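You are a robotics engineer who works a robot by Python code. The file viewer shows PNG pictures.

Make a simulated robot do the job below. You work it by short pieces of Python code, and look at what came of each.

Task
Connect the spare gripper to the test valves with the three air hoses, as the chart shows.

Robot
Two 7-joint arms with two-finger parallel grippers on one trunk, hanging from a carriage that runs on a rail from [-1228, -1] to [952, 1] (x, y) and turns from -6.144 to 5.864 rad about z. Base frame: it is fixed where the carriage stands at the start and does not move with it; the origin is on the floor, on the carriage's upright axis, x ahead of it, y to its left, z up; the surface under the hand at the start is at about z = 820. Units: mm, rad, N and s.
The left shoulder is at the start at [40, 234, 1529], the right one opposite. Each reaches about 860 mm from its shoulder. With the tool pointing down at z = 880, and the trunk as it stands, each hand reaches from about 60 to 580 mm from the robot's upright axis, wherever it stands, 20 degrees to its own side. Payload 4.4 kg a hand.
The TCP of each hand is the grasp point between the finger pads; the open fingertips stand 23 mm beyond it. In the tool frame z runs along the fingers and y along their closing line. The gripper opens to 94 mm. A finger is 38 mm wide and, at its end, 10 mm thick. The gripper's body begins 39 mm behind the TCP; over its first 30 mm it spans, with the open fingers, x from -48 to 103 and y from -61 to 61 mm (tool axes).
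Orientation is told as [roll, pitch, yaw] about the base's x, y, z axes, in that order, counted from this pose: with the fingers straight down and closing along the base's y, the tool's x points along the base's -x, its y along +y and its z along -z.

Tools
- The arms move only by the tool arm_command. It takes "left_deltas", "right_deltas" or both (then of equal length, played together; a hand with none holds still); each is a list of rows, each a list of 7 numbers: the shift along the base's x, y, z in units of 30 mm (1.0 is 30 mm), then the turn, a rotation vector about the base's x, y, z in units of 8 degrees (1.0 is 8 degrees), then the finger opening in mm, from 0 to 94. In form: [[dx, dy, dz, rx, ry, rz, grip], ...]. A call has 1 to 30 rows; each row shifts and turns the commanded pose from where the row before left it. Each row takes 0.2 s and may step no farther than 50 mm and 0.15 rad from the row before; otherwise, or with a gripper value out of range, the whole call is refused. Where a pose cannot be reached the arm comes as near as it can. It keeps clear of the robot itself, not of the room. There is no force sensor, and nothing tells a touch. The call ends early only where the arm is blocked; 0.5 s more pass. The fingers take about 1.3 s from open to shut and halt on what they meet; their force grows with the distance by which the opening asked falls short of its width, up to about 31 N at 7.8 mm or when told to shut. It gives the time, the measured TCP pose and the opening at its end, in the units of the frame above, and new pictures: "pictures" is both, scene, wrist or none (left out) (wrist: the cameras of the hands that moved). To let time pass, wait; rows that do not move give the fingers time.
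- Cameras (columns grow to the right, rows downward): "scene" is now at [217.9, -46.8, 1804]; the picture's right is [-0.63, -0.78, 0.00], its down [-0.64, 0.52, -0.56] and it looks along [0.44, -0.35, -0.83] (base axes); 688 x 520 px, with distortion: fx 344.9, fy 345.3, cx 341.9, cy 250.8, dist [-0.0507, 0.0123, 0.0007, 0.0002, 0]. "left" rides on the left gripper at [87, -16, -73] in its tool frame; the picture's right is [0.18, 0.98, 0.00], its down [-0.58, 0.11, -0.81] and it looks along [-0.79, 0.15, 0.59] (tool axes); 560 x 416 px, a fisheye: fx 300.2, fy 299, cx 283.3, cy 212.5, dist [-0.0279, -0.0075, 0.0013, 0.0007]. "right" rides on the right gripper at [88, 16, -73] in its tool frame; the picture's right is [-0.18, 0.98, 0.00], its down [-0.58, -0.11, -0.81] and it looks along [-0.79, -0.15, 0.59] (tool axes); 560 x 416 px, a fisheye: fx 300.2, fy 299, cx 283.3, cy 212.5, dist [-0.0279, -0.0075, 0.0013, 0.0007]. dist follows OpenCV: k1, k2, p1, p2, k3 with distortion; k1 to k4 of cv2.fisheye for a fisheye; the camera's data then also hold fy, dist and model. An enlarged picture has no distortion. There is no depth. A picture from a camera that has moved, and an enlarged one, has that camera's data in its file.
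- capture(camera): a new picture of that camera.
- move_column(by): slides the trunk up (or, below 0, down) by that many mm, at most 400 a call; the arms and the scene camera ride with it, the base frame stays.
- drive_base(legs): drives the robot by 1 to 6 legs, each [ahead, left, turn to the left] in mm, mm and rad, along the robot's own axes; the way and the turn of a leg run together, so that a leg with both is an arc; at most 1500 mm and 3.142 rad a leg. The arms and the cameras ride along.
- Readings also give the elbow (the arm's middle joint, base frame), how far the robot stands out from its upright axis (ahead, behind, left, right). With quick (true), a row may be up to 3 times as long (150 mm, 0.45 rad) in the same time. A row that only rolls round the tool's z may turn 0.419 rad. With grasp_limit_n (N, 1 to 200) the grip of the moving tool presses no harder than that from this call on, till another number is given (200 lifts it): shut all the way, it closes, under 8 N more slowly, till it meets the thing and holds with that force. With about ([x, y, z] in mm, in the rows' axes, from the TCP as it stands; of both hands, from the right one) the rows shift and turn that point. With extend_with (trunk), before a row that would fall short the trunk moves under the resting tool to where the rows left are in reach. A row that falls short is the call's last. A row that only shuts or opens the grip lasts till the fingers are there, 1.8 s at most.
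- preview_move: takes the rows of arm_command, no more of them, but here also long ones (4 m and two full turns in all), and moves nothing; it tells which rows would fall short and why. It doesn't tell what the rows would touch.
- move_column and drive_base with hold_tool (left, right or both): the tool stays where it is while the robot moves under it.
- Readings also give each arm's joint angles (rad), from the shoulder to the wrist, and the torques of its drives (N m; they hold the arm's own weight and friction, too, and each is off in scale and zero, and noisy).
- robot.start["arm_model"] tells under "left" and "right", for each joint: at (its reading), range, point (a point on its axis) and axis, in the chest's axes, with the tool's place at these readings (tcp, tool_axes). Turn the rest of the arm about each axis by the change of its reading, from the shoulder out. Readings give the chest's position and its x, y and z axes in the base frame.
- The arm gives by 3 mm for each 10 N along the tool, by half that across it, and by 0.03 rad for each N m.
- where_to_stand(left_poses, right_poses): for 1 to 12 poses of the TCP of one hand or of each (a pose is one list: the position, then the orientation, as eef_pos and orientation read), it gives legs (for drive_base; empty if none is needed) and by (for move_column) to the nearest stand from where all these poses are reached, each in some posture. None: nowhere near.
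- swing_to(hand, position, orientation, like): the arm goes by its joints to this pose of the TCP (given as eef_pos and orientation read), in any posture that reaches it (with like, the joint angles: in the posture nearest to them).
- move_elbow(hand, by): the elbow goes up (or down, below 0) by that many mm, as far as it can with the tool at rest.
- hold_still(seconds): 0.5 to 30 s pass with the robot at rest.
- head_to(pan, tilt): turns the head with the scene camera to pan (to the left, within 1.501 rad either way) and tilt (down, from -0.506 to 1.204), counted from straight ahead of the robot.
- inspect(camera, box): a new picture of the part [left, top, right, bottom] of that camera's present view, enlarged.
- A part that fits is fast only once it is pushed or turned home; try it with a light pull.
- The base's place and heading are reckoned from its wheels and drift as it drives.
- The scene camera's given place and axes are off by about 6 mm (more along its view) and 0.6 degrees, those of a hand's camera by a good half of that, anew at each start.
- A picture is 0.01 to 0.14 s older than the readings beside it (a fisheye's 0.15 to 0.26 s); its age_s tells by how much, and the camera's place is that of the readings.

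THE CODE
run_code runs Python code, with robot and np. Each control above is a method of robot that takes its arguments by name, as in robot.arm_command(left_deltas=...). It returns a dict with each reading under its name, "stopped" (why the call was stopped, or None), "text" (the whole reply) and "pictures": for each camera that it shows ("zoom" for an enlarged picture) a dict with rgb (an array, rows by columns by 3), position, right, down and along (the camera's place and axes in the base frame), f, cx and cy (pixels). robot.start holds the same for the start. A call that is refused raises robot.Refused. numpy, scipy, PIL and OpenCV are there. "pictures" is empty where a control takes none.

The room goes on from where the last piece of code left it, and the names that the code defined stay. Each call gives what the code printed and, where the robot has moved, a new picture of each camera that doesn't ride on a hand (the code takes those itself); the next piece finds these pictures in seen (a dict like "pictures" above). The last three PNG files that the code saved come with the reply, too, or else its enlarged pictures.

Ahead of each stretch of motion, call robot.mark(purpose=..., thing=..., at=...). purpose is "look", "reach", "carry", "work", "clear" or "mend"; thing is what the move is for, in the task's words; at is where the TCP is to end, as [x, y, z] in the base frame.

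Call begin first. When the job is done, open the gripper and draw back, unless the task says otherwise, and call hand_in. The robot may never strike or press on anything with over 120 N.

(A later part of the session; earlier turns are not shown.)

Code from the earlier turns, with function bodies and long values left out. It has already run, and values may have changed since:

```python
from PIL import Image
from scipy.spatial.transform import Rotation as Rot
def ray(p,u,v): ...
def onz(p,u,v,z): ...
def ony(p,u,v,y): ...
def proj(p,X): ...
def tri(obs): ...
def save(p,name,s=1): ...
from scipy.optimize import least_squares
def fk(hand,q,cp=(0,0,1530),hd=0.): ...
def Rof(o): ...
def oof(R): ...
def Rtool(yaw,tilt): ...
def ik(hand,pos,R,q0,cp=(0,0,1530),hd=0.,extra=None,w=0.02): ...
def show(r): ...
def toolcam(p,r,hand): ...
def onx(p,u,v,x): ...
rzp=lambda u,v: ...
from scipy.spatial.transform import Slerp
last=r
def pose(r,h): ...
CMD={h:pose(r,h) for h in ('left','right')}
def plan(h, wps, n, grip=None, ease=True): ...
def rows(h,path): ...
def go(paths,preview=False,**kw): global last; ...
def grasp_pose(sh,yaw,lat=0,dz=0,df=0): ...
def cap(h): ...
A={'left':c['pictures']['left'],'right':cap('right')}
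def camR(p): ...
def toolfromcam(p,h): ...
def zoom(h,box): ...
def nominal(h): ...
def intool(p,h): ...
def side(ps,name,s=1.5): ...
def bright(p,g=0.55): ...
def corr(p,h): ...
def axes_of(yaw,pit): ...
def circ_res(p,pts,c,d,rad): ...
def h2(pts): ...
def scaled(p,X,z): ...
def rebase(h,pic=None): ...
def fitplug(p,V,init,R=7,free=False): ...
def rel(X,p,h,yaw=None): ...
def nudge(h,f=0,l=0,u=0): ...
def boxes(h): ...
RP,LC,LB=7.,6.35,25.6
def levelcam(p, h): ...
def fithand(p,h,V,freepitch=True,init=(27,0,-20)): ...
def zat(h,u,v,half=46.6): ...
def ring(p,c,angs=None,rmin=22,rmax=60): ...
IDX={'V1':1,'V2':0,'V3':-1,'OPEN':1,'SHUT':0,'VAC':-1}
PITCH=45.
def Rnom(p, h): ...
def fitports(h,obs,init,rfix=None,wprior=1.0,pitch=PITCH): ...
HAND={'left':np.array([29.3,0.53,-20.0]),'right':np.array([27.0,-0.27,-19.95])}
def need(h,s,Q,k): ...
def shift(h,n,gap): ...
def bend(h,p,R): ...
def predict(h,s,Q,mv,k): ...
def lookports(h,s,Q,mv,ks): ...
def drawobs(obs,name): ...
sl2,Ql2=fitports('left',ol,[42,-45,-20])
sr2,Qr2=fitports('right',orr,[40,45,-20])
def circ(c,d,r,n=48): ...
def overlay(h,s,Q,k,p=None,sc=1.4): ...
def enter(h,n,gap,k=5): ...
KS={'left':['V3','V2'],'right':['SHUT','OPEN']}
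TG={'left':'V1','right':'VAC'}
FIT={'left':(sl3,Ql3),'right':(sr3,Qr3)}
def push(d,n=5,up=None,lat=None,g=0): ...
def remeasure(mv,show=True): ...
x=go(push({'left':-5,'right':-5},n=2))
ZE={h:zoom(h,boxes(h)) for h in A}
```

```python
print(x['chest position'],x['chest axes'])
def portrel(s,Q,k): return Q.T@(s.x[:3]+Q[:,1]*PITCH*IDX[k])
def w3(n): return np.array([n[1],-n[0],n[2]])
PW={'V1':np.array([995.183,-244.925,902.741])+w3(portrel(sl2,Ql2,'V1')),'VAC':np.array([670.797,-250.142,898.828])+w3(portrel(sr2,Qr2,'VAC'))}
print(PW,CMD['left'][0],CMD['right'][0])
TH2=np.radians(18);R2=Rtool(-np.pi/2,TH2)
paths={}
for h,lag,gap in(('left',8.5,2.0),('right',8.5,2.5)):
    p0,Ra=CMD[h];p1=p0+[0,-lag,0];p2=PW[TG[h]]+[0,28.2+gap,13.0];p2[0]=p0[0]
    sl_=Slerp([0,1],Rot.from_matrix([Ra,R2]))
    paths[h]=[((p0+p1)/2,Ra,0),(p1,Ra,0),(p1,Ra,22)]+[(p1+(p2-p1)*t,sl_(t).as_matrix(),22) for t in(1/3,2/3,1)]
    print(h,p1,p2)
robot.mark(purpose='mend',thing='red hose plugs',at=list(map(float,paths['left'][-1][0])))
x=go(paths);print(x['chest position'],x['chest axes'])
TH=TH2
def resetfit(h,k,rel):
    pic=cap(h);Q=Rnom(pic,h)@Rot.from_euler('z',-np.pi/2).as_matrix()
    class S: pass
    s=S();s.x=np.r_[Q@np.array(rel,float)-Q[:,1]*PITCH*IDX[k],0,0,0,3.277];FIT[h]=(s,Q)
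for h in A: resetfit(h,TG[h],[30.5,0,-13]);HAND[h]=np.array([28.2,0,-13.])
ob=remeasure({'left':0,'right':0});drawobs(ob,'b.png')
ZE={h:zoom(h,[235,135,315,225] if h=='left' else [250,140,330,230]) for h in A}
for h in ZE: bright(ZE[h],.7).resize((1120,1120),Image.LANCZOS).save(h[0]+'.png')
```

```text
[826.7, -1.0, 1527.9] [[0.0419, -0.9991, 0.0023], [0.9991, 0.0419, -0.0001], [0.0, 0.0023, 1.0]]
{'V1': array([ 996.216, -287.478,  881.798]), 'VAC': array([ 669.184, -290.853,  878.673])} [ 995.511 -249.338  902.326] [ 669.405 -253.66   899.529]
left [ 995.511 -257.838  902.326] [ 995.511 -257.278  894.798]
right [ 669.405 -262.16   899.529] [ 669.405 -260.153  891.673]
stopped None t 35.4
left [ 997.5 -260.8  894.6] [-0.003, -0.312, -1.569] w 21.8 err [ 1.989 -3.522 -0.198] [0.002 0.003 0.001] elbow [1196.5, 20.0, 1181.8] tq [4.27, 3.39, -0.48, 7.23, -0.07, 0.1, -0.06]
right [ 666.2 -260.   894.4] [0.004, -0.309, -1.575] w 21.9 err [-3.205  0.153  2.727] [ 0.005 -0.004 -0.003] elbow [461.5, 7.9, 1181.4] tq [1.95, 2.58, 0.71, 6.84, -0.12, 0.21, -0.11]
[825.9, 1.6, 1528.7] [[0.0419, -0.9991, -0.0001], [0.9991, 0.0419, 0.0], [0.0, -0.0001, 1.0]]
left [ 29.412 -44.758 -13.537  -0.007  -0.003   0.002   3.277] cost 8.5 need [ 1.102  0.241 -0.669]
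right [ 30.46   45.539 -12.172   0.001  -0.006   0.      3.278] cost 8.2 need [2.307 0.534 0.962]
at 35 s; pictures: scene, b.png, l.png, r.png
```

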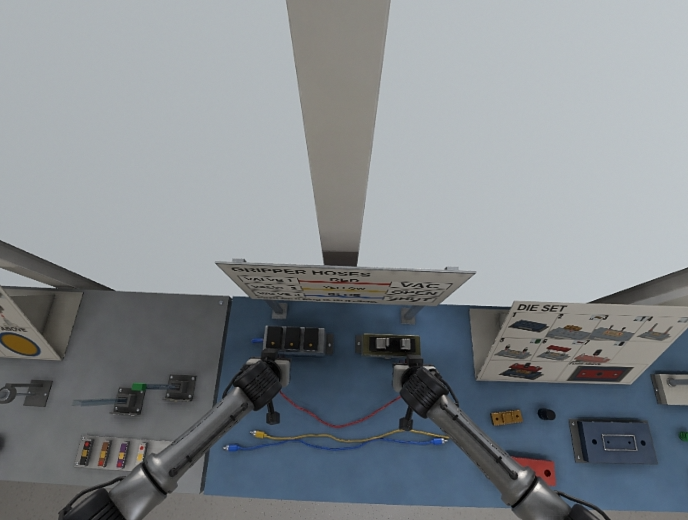

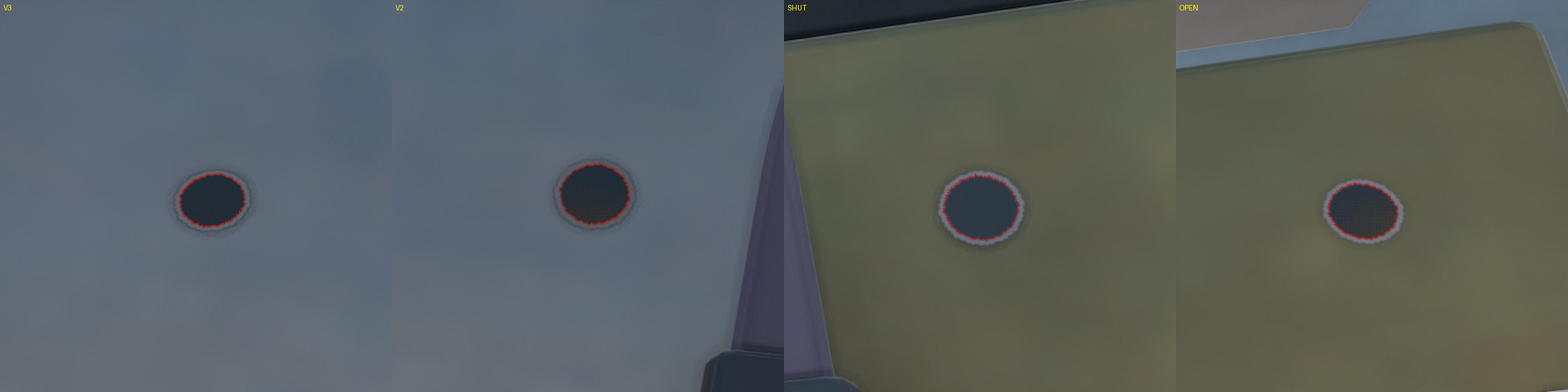

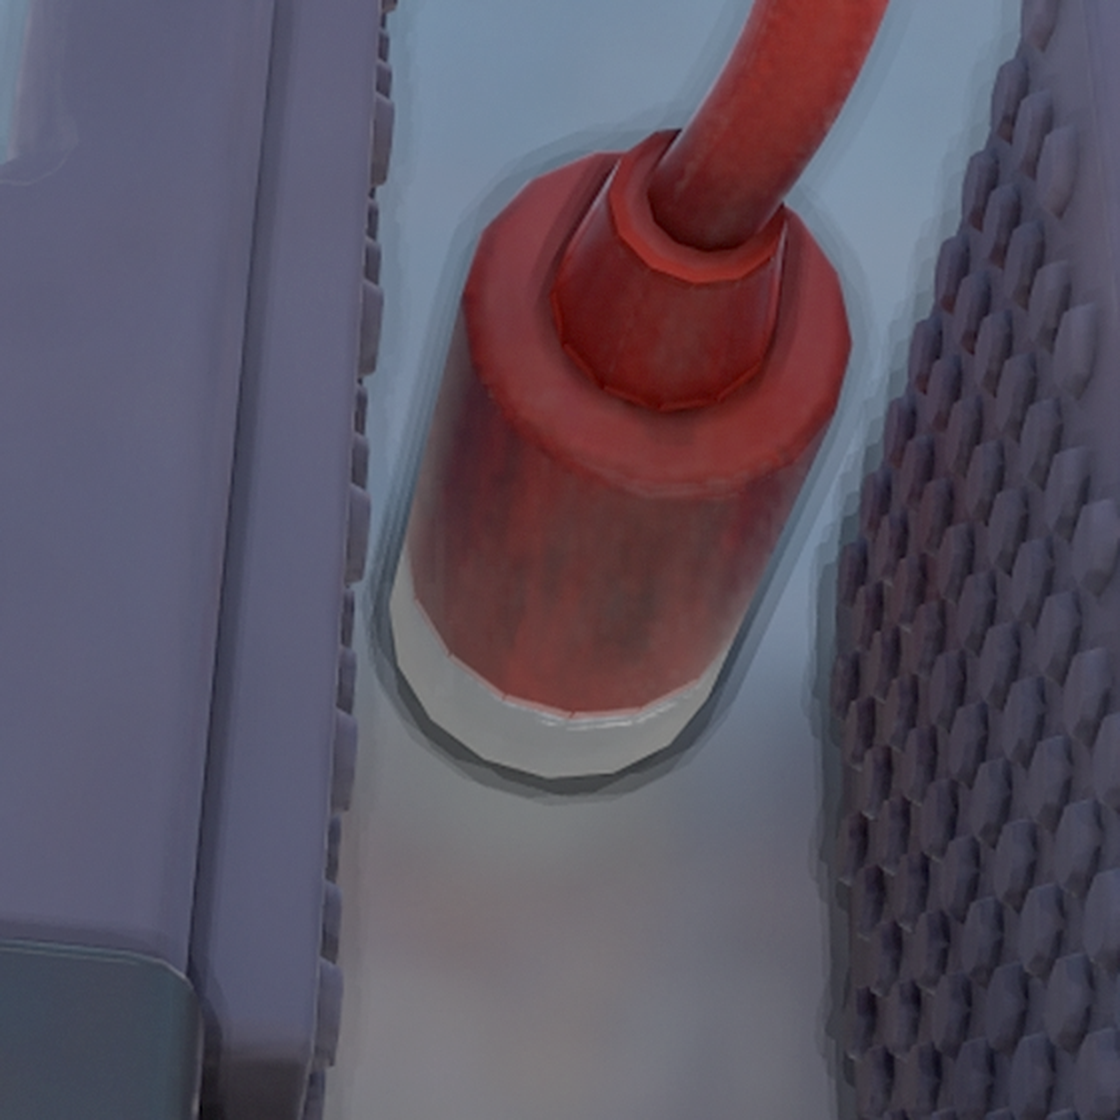

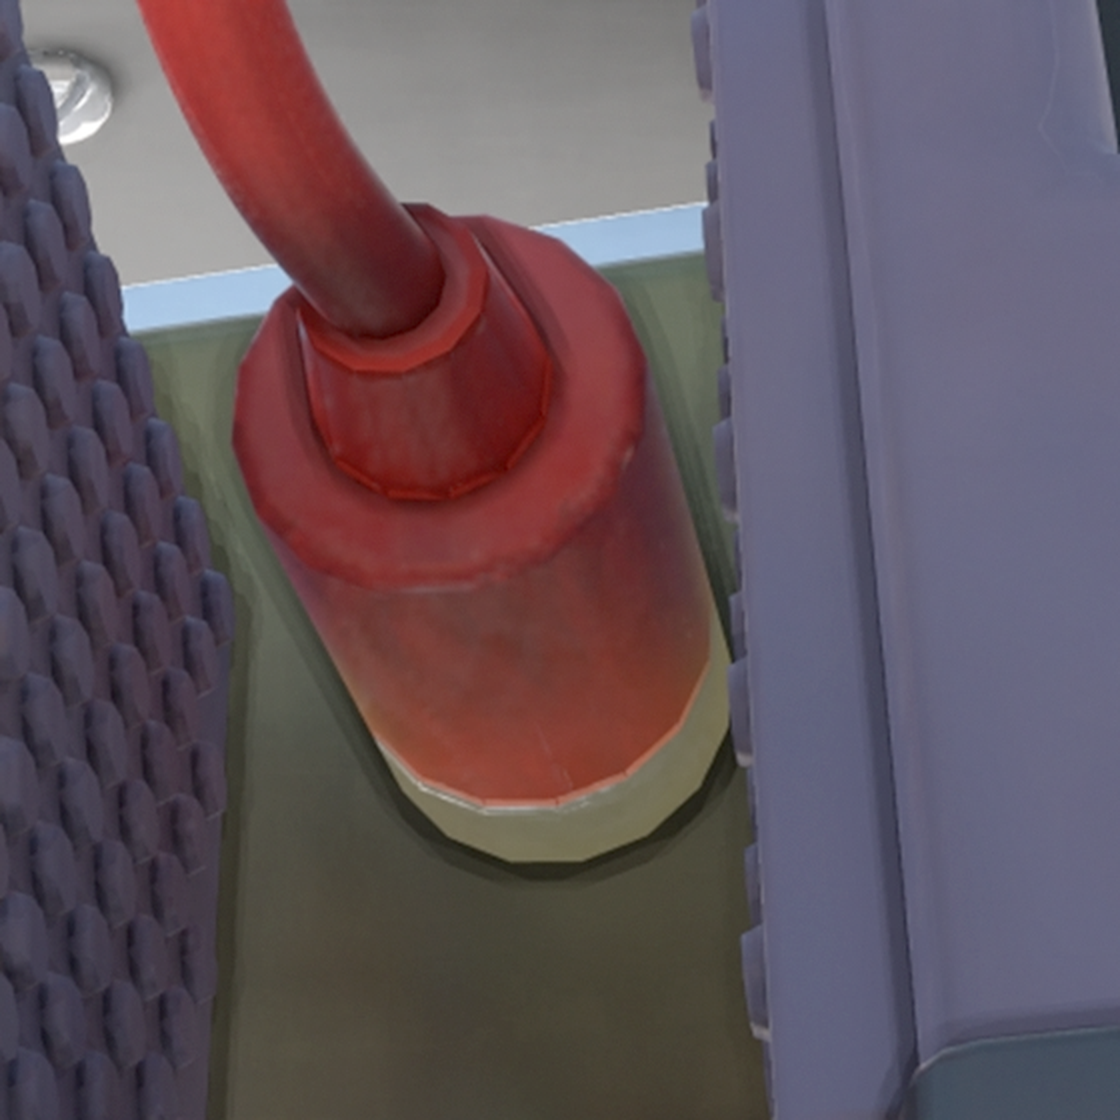

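```python
VE={'left':dict(back=h2([(463,299),(482,234),(531,180),(599,152),(837,271),(852,344),(836,416)]),col=h2([(416,597),(449,653),(504,694),(572,712),(643,708),(703,679)]),sh=h2([(389,605),(398,667),(430,721),(484,760),(549,778),(617,773),(674,742),(710,693)])),
 'right':dict(back=h2([(232,441),(240,367),(281,296),(488,215),(560,238),(616,289),(645,358)]),col=h2([(418,779),(485,802),(557,800),(626,772),(680,721),(710,656)]),sh=h2([(401,791),(448,838),(512,861),(582,861),(647,834),(699,785),(729,723)]))}
def fitfree(q,V,init,LCf=False):
    def f(v):
        d,l,u=axes_of(v[3],v[4]);s=v[:3];o=[]
        for k,L in(('sh',0),('col',v[5] if LCf else LC),('back',v[6] if LCf else LB)): o+=circ_res(q,V.get(k,[]),s-d*L,d,RP)
        return o
    return least_squares(f,[*init,0,0]+([LC,LB] if LCf else []))
for h in A:
    q=levelcam(ZE[h],h)
    for fl in(False,True):
        s=fitfree(q,VE[h],[28,0,-13],fl);S_,Q=FIT[h]
        print(h,s.x,np.abs(s.fun).max(),'port-shoulder',Q.T@(S_.x[:3]+Q[:,1]*PITCH*IDX[TG[h]]-s.x[:3]),'axis',Q.T@axes_of(*s.x[3:5])[0])
    d,l,u=axes_of(*s.x[3:5])
    for k,L in(('sh',0),('col',s.x[5]),('back',s.x[6])):
        an=[]
        for uu,vv in VE[h][k]:
            o,w=ray(q,uu,vv);c=s.x[:3]-d*L;X=o+w*((c-o)@d)/(w@d)-c;an.append(np.degrees(np.arctan2(X@u,X@l)))
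        print(k,np.round(an,1))
```

```text
left [ 26.722   0.366 -14.444   0.006   0.035] 0.1799080230321867 port-shoulder [ 2.586 -0.133  0.768] axis [1.    0.004 0.031]
left [ 25.152   0.172 -13.766   0.004   0.044   6.487  24.739] 0.08419662378796133 port-shoulder [4.153 0.059 0.083] axis [0.999 0.001 0.039]
sh [179.6 156.4 134.3 111.8  89.   65.5  42.   18.9]
col [156.5 134.4 112.2  89.4  65.8  42.7]
back [ 178.4 -158.8 -134.5 -111.2  -25.8   -1.1   23.9]
right [ 28.943   0.28  -12.577  -0.008   0.034] 0.10679622530208639 port-shoulder [1.559 0.256 0.547] axis [ 1.    -0.009  0.022]
right [ 26.902   0.565 -11.794   0.003   0.068   5.845  23.806] 0.044498015043123514 port-shoulder [ 3.59  -0.028 -0.262] axis [0.998 0.002 0.056]
sh [152.9 129.5 106.7  84.2  62.1  39.1  16.1]
col [129.3 106.5  84.2  61.6  38.7  15.4]
back [ 174.8 -162.  -137.7  -73.1  -50.7  -27.    -3.3]
at 35 s; pictures: none, as the robot has not moved
```

```python
paths={}
for h,back,lat in(('left',2.5,.2),('right',1.0,.5)):
    p,R=CMD[h];p=p+[lat,back,0];paths[h]=[(p,R,22),(p,R,0)]
robot.mark(purpose='mend',thing='red hose plugs',at=list(map(float,paths['left'][-1][0])))
x=go(paths);ob=remeasure({'left':-2.5,'right':-1})
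base={h:(portrel(*FIT[h],TG[h]),np.array(x[h+'_joint torques']),CMD[h][0].copy()) for h in A}
def status():
    for h in TG:
        n=portrel(*FIT[h],TG[h]);dt=np.array(last[h+'_joint torques'])-base[h][1]
        print(h,'cmd',round(base[h][2][1]-CMD[h][0][1],1),'advance',base[h][0]-n,'F1',round(dt[0]/.65,1),'Fw',round(np.hypot(dt[4],dt[5])/.175,1),'pitch',last[h+'_orientation'][1])
Z0={h:zoom(h,[235,135,315,225] if h=='left' else [250,140,330,230]) for h in A}
paths=push({'left':18,'right':18},n=6,up={'left':.6,'right':.6})
robot.mark(purpose='work',thing='red hose plugs into valve 1 and VAC',at=list(map(float,paths['left'][-1][0])))
x=go(paths);ob=remeasure({'left':2.5,'right':2.5});status()
def slipview():
    ims=[]
    for h in TG:
        z=zoom(h,[235,135,315,225] if h=='left' else [250,140,330,230])
        a=np.array(bright(Z0[h],.6).convert('L'));b=np.array(bright(z,.6).convert('L'))
        ims.append(Image.fromarray(np.dstack([a,b,b])))
    side(ims,'a.png',1.4)
slipview()
```

```text
stopped None t 36.5
left [ 996.4 -256.9  893. ] [-0.003, -0.312, -1.569] w 12.7 err [ 0.689 -2.122 -1.798] [0.002 0.003 0.001] elbow [1194.6, 16.9, 1180.2] tq [4.57, 4.09, -0.09, 7.37, -0.2, 0.16, -0.04]
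right [ 667.7 -259.2  893.6] [0.004, -0.309, -1.575] w 13.2 err [-2.205 -0.047  1.927] [ 0.005 -0.004 -0.003] elbow [461.0, 5.9, 1181.0] tq [2.01, 1.55, 0.23, 6.9, -0.18, 0.21, -0.04]
left [ 32.995 -44.426 -11.947  -0.006  -0.004   0.      3.28 ] cost 7.8 need [4.687 0.559 0.872]
right [ 31.527  44.748 -12.208  -0.001  -0.008   0.      3.277] cost 8.2 need [ 3.409 -0.26   0.91 ]
stopped None t 38.1
left [ 997.1 -260.4  895. ] [-0.003, -0.298, -1.57] w 12.7 err [ 1.389 12.378 -0.398] [ 0.016  0.003 -0.   ] elbow [1193.3, 8.2, 1178.0] tq [14.28, 2.56, 4.2, 7.61, -1.39, 1.91, -0.08]
right [ 666.6 -262.3  894.7] [0.002, -0.3, -1.576] w 13.2 err [-3.305 14.853  2.427] [ 0.014 -0.002 -0.005] elbow [462.0, 0.8, 1182.7] tq [12.8, 0.8, 4.61, 6.64, -1.39, 2.04, -0.2]
left [ 29.76  -44.463 -11.927  -0.006  -0.004   0.001   3.284] cost 6.8 need [1.484 0.53  0.89 ]
right [ 29.077  44.783 -12.231  -0.     -0.005   0.      3.279] cost 8.6 need [ 0.994 -0.22   0.847]
left cmd 18.0 advance [3.402 0.018 0.399] F1 14.9 Fw 12.1 pitch -0.298
right cmd 18.0 advance [ 2.509 -0.002  0.257] F1 16.6 Fw 12.5 pitch -0.3
at 38 s; pictures: scene, a.png
```

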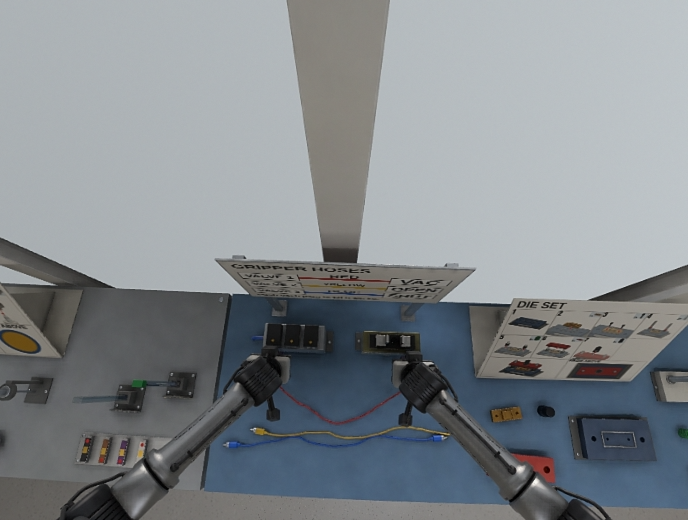

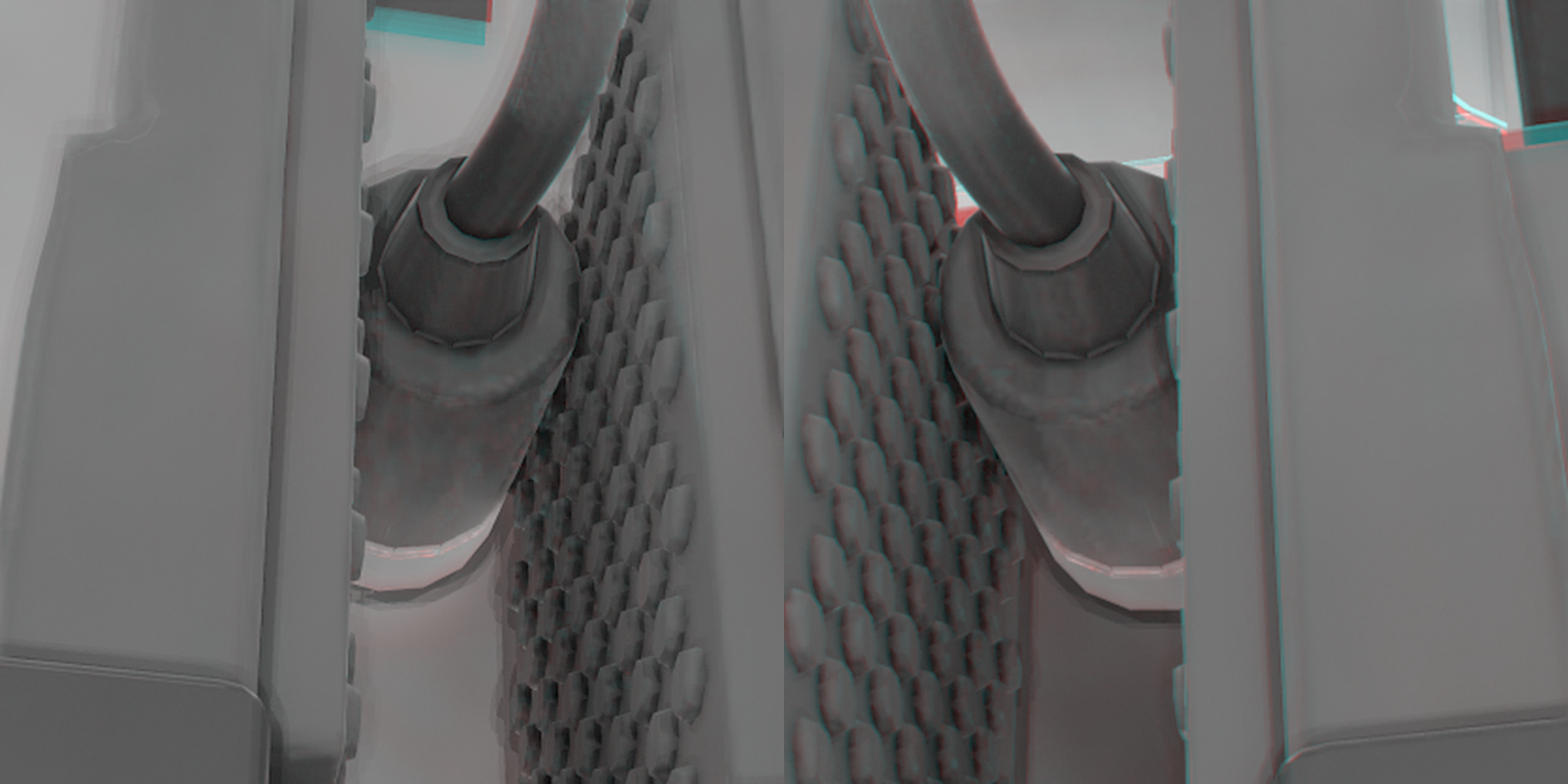

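```python
x=go(push({'left':8,'right':8},n=3,up={'left':.3,'right':.3}));ob=remeasure({'left':.3,'right':.3});status();slipview()
```

```text
stopped None t 39.1
left [ 997.  -260.6  894.4] [0.002, -0.288, -1.57] w 12.7 err [ 1.289 20.178 -1.298] [ 0.026 -0.002  0.001] elbow [1194.7, 5.5, 1179.8] tq [19.98, 1.11, 5.95, 9.19, -2.11, 3.18, -0.15]
right [ 667.  -263.5  893. ] [0.001, -0.284, -1.577] w 13.2 err [-2.905 21.653  0.427] [ 0.03  -0.001 -0.006] elbow [462.6, -3.3, 1179.0] tq [18.65, 0.04, 6.44, 8.11, -2.51, 3.28, -0.17]
left [ 29.422 -44.495 -11.524  -0.006  -0.005   0.      3.28 ] cost 7.3 need [1.237 0.496 1.144]
right [ 28.298  44.756 -11.482   0.     -0.005   0.      3.281] cost 7.6 need [ 0.39  -0.243  1.447]
left cmd 26.0 advance [ 3.79  -0.035  0.431] F1 23.7 Fw 20.4 pitch -0.288
right cmd 26.0 advance [3.331 0.154 0.095] F1 25.6 Fw 22.0 pitch -0.284
at 39 s; pictures: scene, a.png
```

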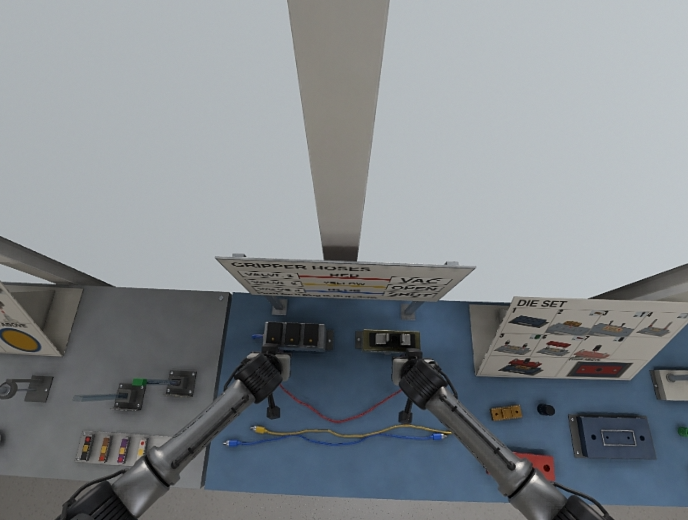

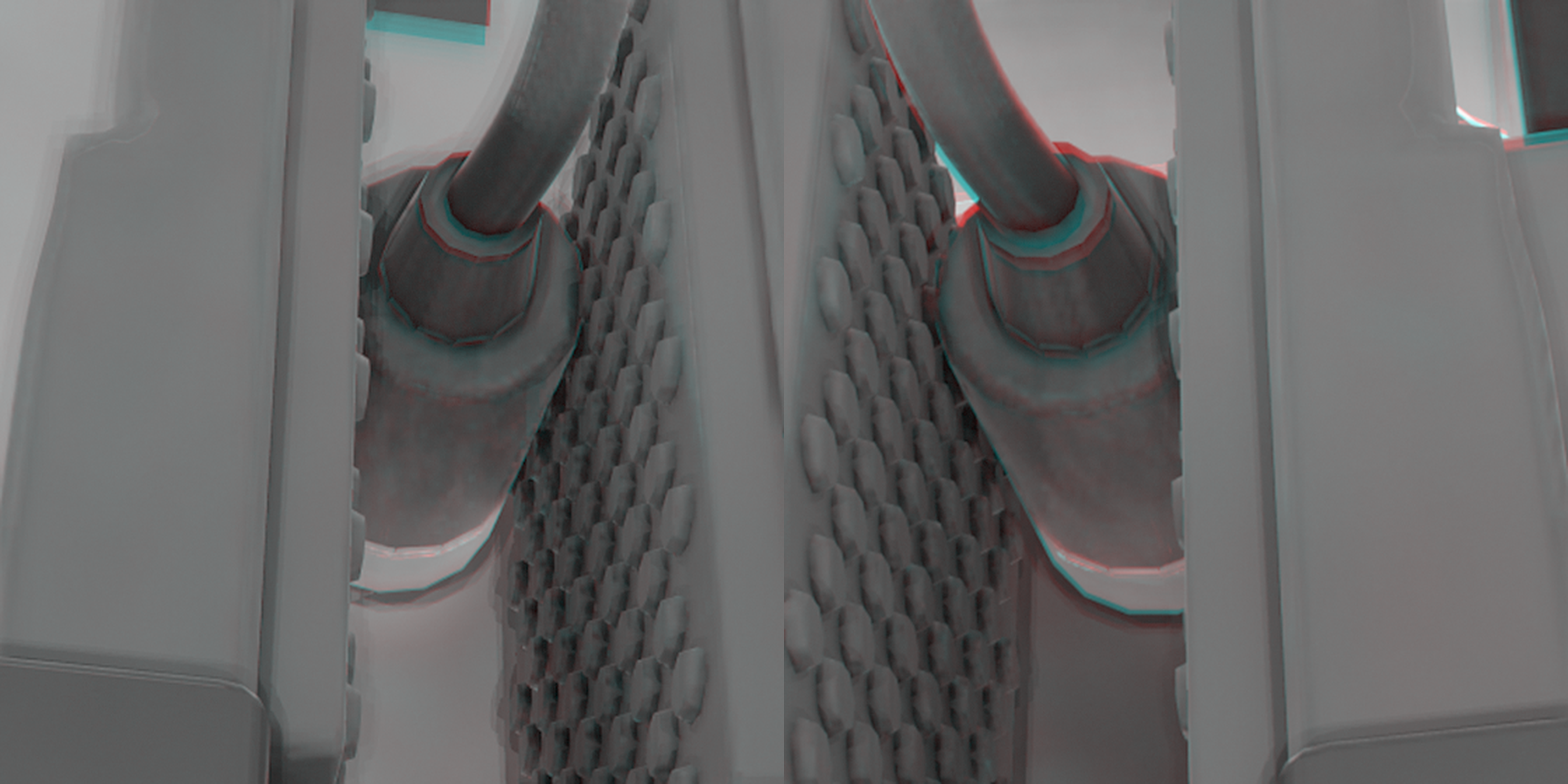

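```python
x=go(push({'left':-31.5,'right':-32},n=8,up={'left':-.9,'right':-.9}));ob=remeasure({'left':-.5,'right':-.5});status();slipview()
```

```text
stopped None t 41.2
left [ 996.6 -258.8  892.7] [-0.003, -0.315, -1.57] w 12.7 err [ 0.889 -9.522 -2.098] [-0.001  0.003 -0.   ] elbow [1192.2, 19.0, 1180.2] tq [-0.01, 4.09, -2.37, 8.52, 0.4, -0.49, -0.03]
right [ 667.  -261.8  892.9] [0.005, -0.312, -1.576] w 13.2 err [-2.905 -8.647  1.227] [ 0.002 -0.005 -0.004] elbow [463.8, 8.7, 1182.8] tq [-3.46, 2.62, -1.35, 6.83, 0.37, -0.48, 0.0]
left [ 31.026 -44.548 -11.6    -0.008  -0.003   0.001   3.283] cost 8.3 need [2.773 0.443 1.212]
right [ 28.735  44.854 -11.446   0.001  -0.006   0.      3.278] cost 8.3 need [ 0.702 -0.154  1.702]
left cmd -5.5 advance [ 1.885  0.074 -0.404] F1 -7.0 Fw 5.1 pitch -0.315
right cmd -6.0 advance [ 2.62  -0.049 -0.977] F1 -8.4 Fw 5.0 pitch -0.312
at 41 s; pictures: scene, a.png
```

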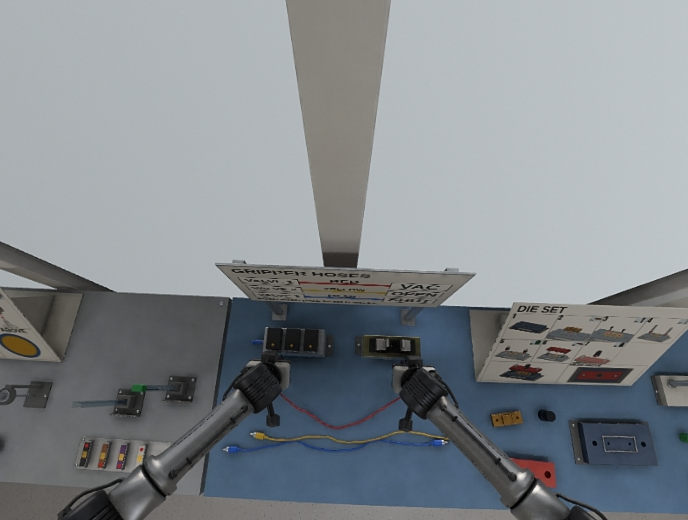

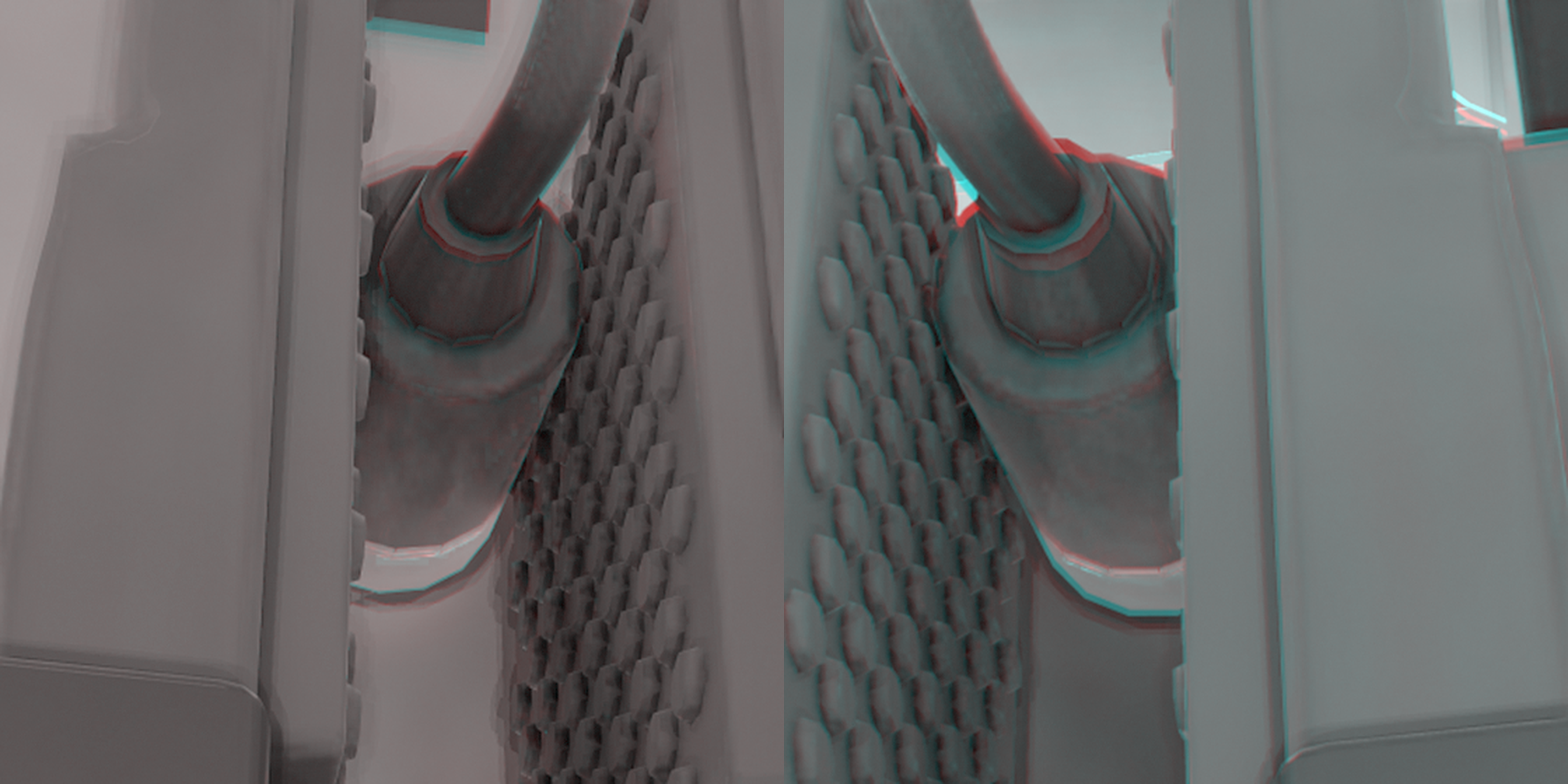

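```python
def brief():
    for h in TG:
        s,Q=FIT[h];dt=np.array(last[h+'_joint torques'])-base[h][1];c=base[h][2][1]-CMD[h][0][1];f=(s.x[:3]+Q[:,1]*PITCH*IDX[TG[h]])
        print('  ',h,'cmd',round(c,1),'port in hand',f,'F1',round(dt[0]/.65,1),'Fw',round((dt[5]*.83-dt[4]*.56)/.175,1),'pitch',last[h+'_orientation'][1])
def quiet(mv):
    for h,m in mv.items():
        s,Q=FIT[h];m=np.array([m,0,0],float);o=lookports(h,s,Q,m,KS[h]);FIT[h]=fitports(h,o,s.x[:3]-Q@m)
quiet({'left':0,'right':0});brief()
for d in (9,5,4,4):
    x=robot.arm_command(**{h+'_deltas':rows(h,p) for h,p in push({'left':d,'right':d},n=2).items()});last=x
    for h in A: CMD[h]=(CMD[h][0]+[0,-d,0],CMD[h][1])
    quiet({'left':0.3,'right':0.1});print(x['t']);brief()
```

```text
left cmd -5.5 port in hand [ 30.937   0.46  -11.775] F1 -7.0 Fw -5.0 pitch -0.315
   right cmd -6.0 port in hand [ 28.912  -0.136 -11.303] F1 -8.4 Fw -5.0 pitch -0.312
41.9
   left cmd 3.5 port in hand [ 31.817   0.493 -11.718] F1 4.4 Fw 4.7 pitch -0.308
   right cmd 3.0 port in hand [ 30.132  -0.172 -11.232] F1 1.8 Fw 1.5 pitch -0.306
42.6
   left cmd 8.5 port in hand [ 31.376   0.528 -11.669] F1 7.6 Fw 7.5 pitch -0.302
   right cmd 8.0 port in hand [ 30.021  -0.189 -11.165] F1 7.0 Fw 5.4 pitch -0.304
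43.3
   left cmd 12.5 port in hand [ 29.443   0.519 -11.733] F1 11.3 Fw 10.6 pitch -0.301
   right cmd 12.0 port in hand [ 29.236  -0.227 -11.159] F1 9.0 Fw 8.2 pitch -0.299
43.9
   left cmd 16.5 port in hand [ 29.317   0.528 -11.704] F1 13.6 Fw 11.9 pitch -0.298
   right cmd 16.0 port in hand [ 28.442  -0.197 -11.227] F1 15.0 Fw 11.6 pitch -0.299
at 44 s; pictures: scene, 267_zoom.png, 269_zoom.png, 271_zoom.png
```

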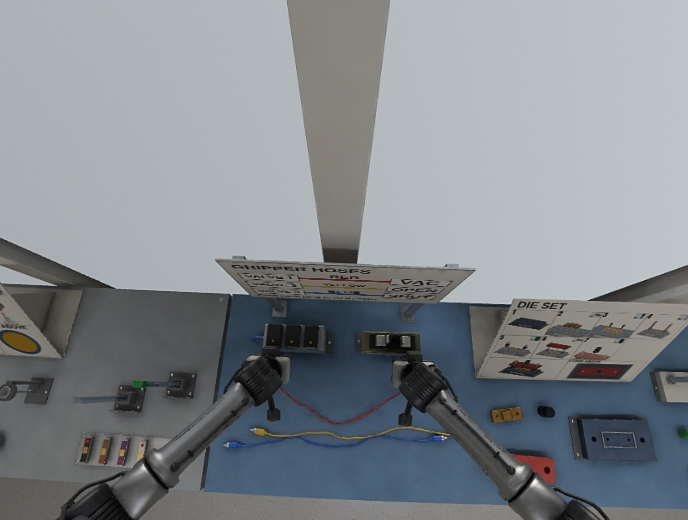

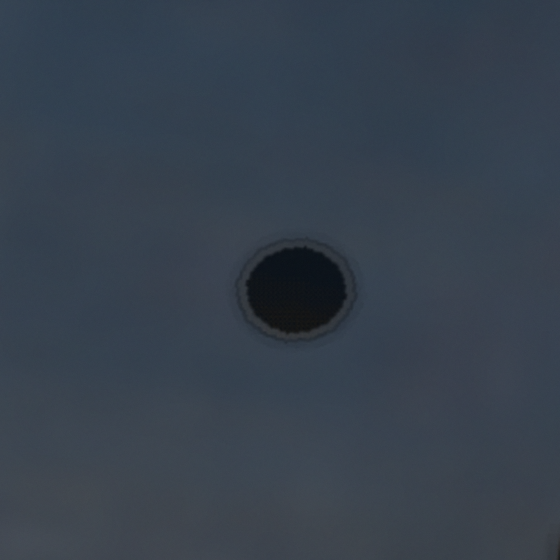

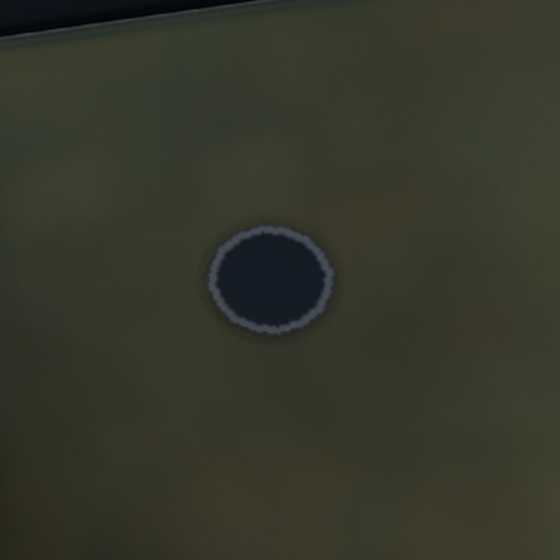

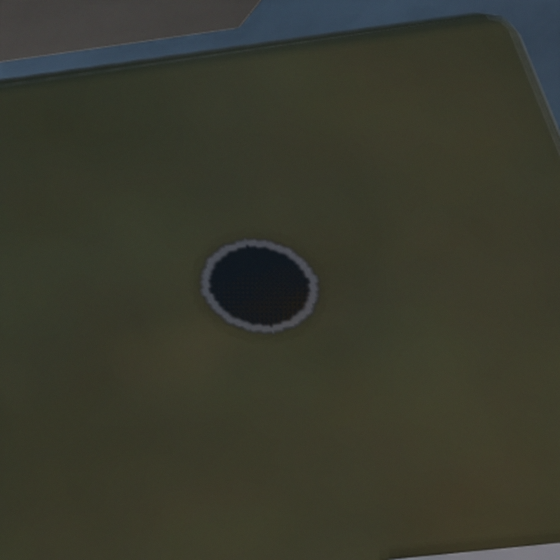

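```python
Z0={h:zoom(h,[235,135,315,225] if h=='left' else [250,140,330,230]) for h in A}
def push2(d,dt,n=5,up=0.,g=0):
    out={}
    for h,v in d.items():
        p,R=CMD[h];out[h]=[(p+np.array([0,-v,up])*i/n,Rot.from_rotvec([-dt*i/n,0,0]).as_matrix()@R,g) for i in range(1,n+1)]
    return out
paths=push2({'left':20,'right':20},0.04,n=6,up=.3)
print(oof(paths['left'][-1][1]))
for h in paths: paths[h]+= [paths[h][-1]]*2
x=go(paths);quiet({'left':0.3,'right':0.3});brief();slipview()
```

```text
[ 0.    -0.354 -1.571]
stopped None t 45.6
left [ 998.  -264.   893.3] [-0.004, -0.316, -1.569] w 12.7 err [ 2.289 27.278 -1.798] [0.038 0.004 0.   ] elbow [1188.0, 2.7, 1177.8] tq [24.73, 1.0, 8.56, 11.41, -3.01, 4.11, -0.12]
right [ 667.1 -263.4  892.2] [0.0, -0.316, -1.572] w 13.2 err [-2.805 31.753  0.227] [ 0.038 -0.    -0.001] elbow [463.7, -7.3, 1180.8] tq [23.98, 0.45, 9.52, 9.27, -3.49, 4.02, -0.16]
   left cmd 36.5 port in hand [ 25.94    0.537 -10.658] F1 31.0 Fw 27.7 pitch -0.316
   right cmd 36.0 port in hand [ 26.096  -0.291 -10.165] F1 33.8 Fw 28.7 pitch -0.316
at 46 s; pictures: scene, a.png
```

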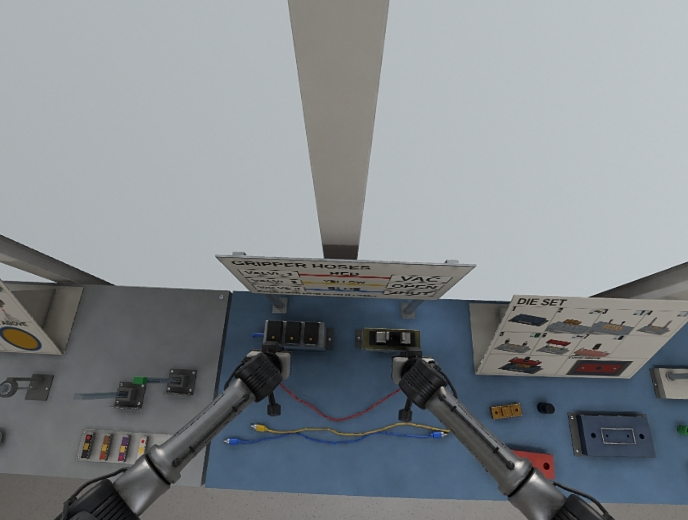

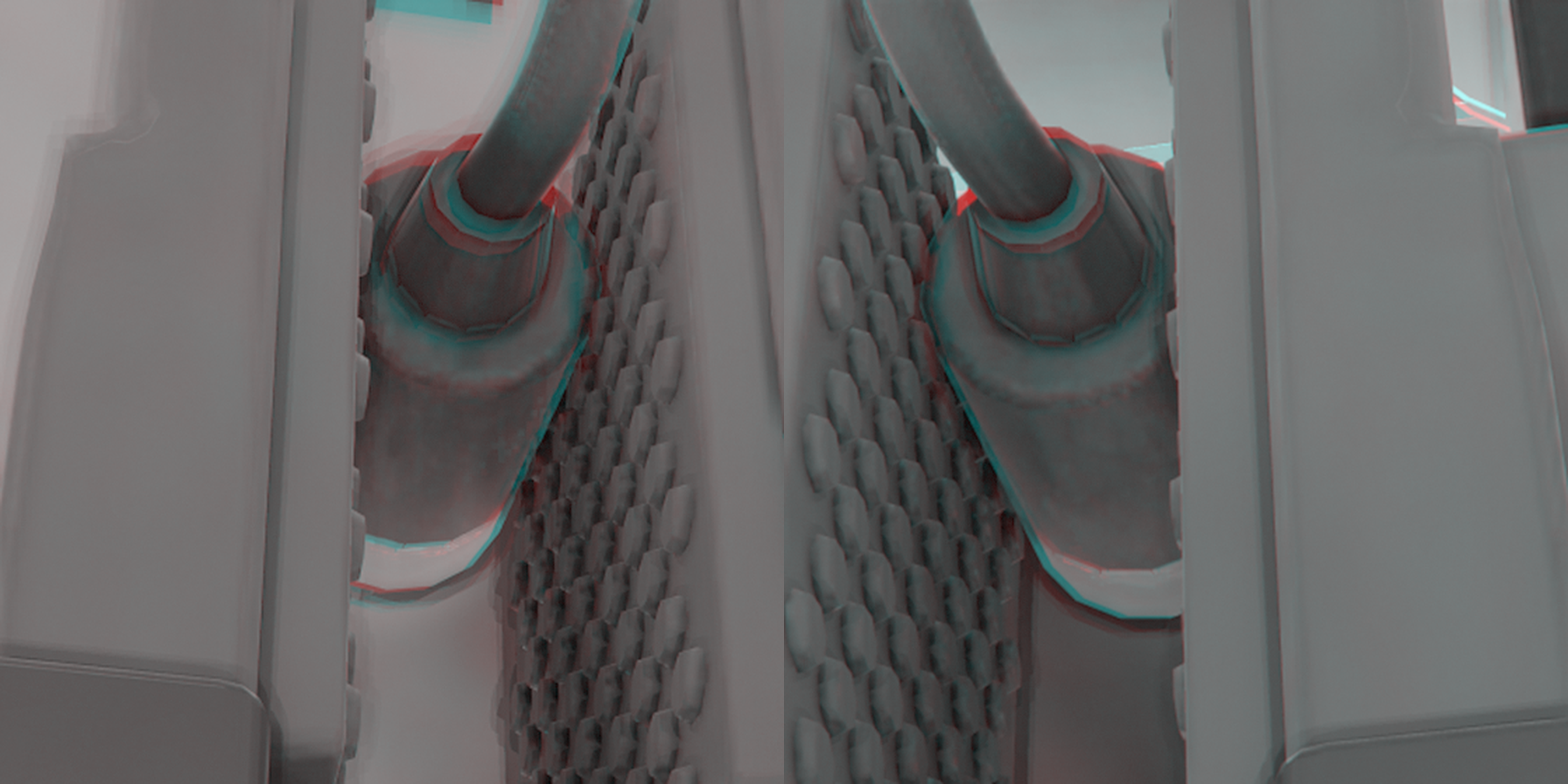

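```python
Z0={h:zoom(h,[235,135,315,225] if h=='left' else [250,140,330,230]) for h in A}
paths=push2({'left':-37.5,'right':-39},-0.045,n=9,up=-.9)
for h in paths: paths[h]+= [paths[h][-1]]*3
x=go(paths);quiet({'left':-0.3,'right':-0.3});brief();slipview()
```

```text
stopped None t 48.1
left [ 997.1 -262.7  893.5] [-0.002, -0.313, -1.566] w 12.7 err [ 1.389 -8.922 -0.698] [-0.004  0.002  0.004] elbow [1188.4, 17.7, 1181.3] tq [0.67, 3.39, -2.11, 9.56, 0.17, -0.33, 0.0]
right [ 667.3 -262.5  892.2] [-0.002, -0.307, -1.576] w 13.2 err [-2.605 -6.347  1.127] [ 0.002  0.002 -0.006] elbow [463.9, 4.6, 1180.9] tq [-2.44, 1.08, -1.68, 7.6, 0.44, -0.25, -0.07]
   left cmd -1.0 port in hand [ 26.387   0.517 -10.683] F1 -6.0 Fw -3.5 pitch -0.313
   right cmd -3.0 port in hand [ 27.471  -0.23  -10.241] F1 -6.8 Fw -4.2 pitch -0.307
at 48 s; pictures: scene, a.png
```

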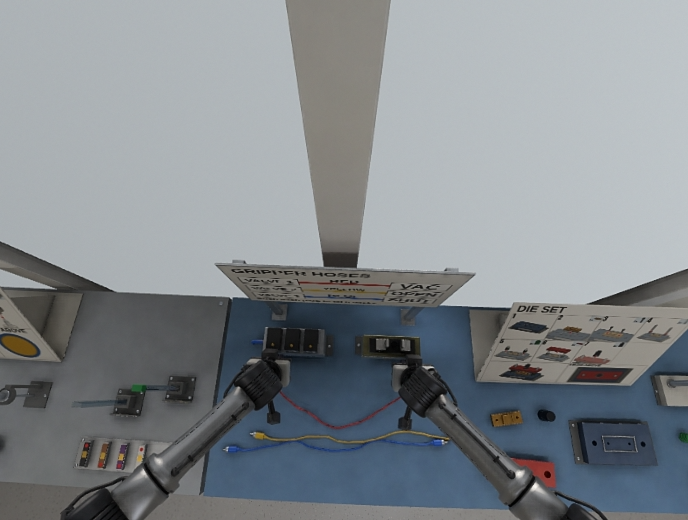

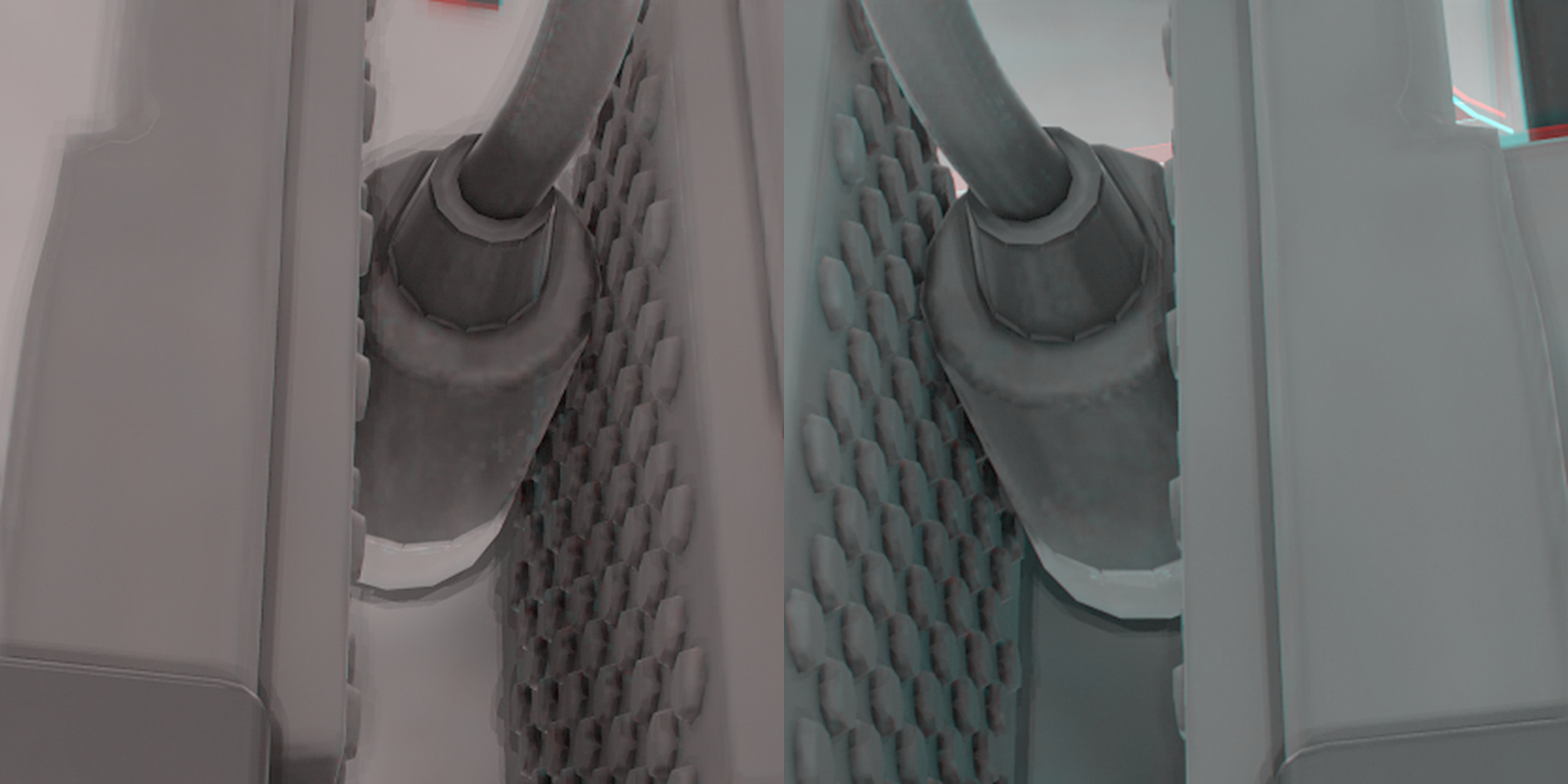

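```python
paths=push2({'left':24,'right':24.5},0.025,n=6,up=.5)
for h in paths: paths[h]+= [paths[h][-1]]
x=go(paths);quiet({'left':0.4,'right':1.3});brief()
paths=push2({'left':-19,'right':-19},-0.02,n=5,up=-.4)
for h in paths: paths[h]+= [paths[h][-1]]*2
x=go(paths);quiet({'left':0,'right':0});brief();slipview()
```

```text
stopped None t 49.7
left [ 996.6 -264.8  891.6] [-0.001, -0.309, -1.567] w 12.7 err [ 0.889 12.978 -3.098] [0.025 0.001 0.003] elbow [1191.6, 9.3, 1178.7] tq [17.19, 2.54, 5.14, 9.88, -1.85, 2.35, -0.1]
right [ 667.3 -265.3  890.9] [0.004, -0.308, -1.572] w 13.2 err [-2.605 15.353 -0.673] [ 0.026 -0.004  0.   ] elbow [466.5, -1.4, 1183.1] tq [15.05, 1.13, 5.46, 10.7, -1.92, 2.61, -0.14]
   left cmd 23.0 port in hand [ 25.837   0.519 -10.667] F1 19.4 Fw 15.7 pitch -0.309
   right cmd 21.5 port in hand [ 26.114  -0.199 -10.274] F1 20.1 Fw 17.0 pitch -0.308
stopped None t 51.2
left [ 996.6 -264.8  891.8] [-0.005, -0.306, -1.562] w 12.7 err [ 0.889 -6.022 -2.498] [0.008 0.005 0.007] elbow [1194.3, 12.1, 1181.0] tq [3.17, 2.5, -1.41, 9.26, 0.01, 0.1, -0.02]
right [ 667.5 -265.1  890.9] [0.004, -0.307, -1.579] w 13.2 err [-2.405 -3.447 -0.273] [ 0.007 -0.004 -0.007] elbow [465.4, 4.5, 1179.7] tq [1.77, 0.49, -0.3, 8.27, -0.01, 0.52, -0.1]
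   left cmd 4.0 port in hand [ 25.906   0.518 -10.731] F1 -2.2 Fw -1.0 pitch -0.306
   right cmd 2.5 port in hand [ 26.223  -0.229 -10.311] F1 -0.4 Fw 0.9 pitch -0.307
at 51 s; pictures: scene, a.png
```

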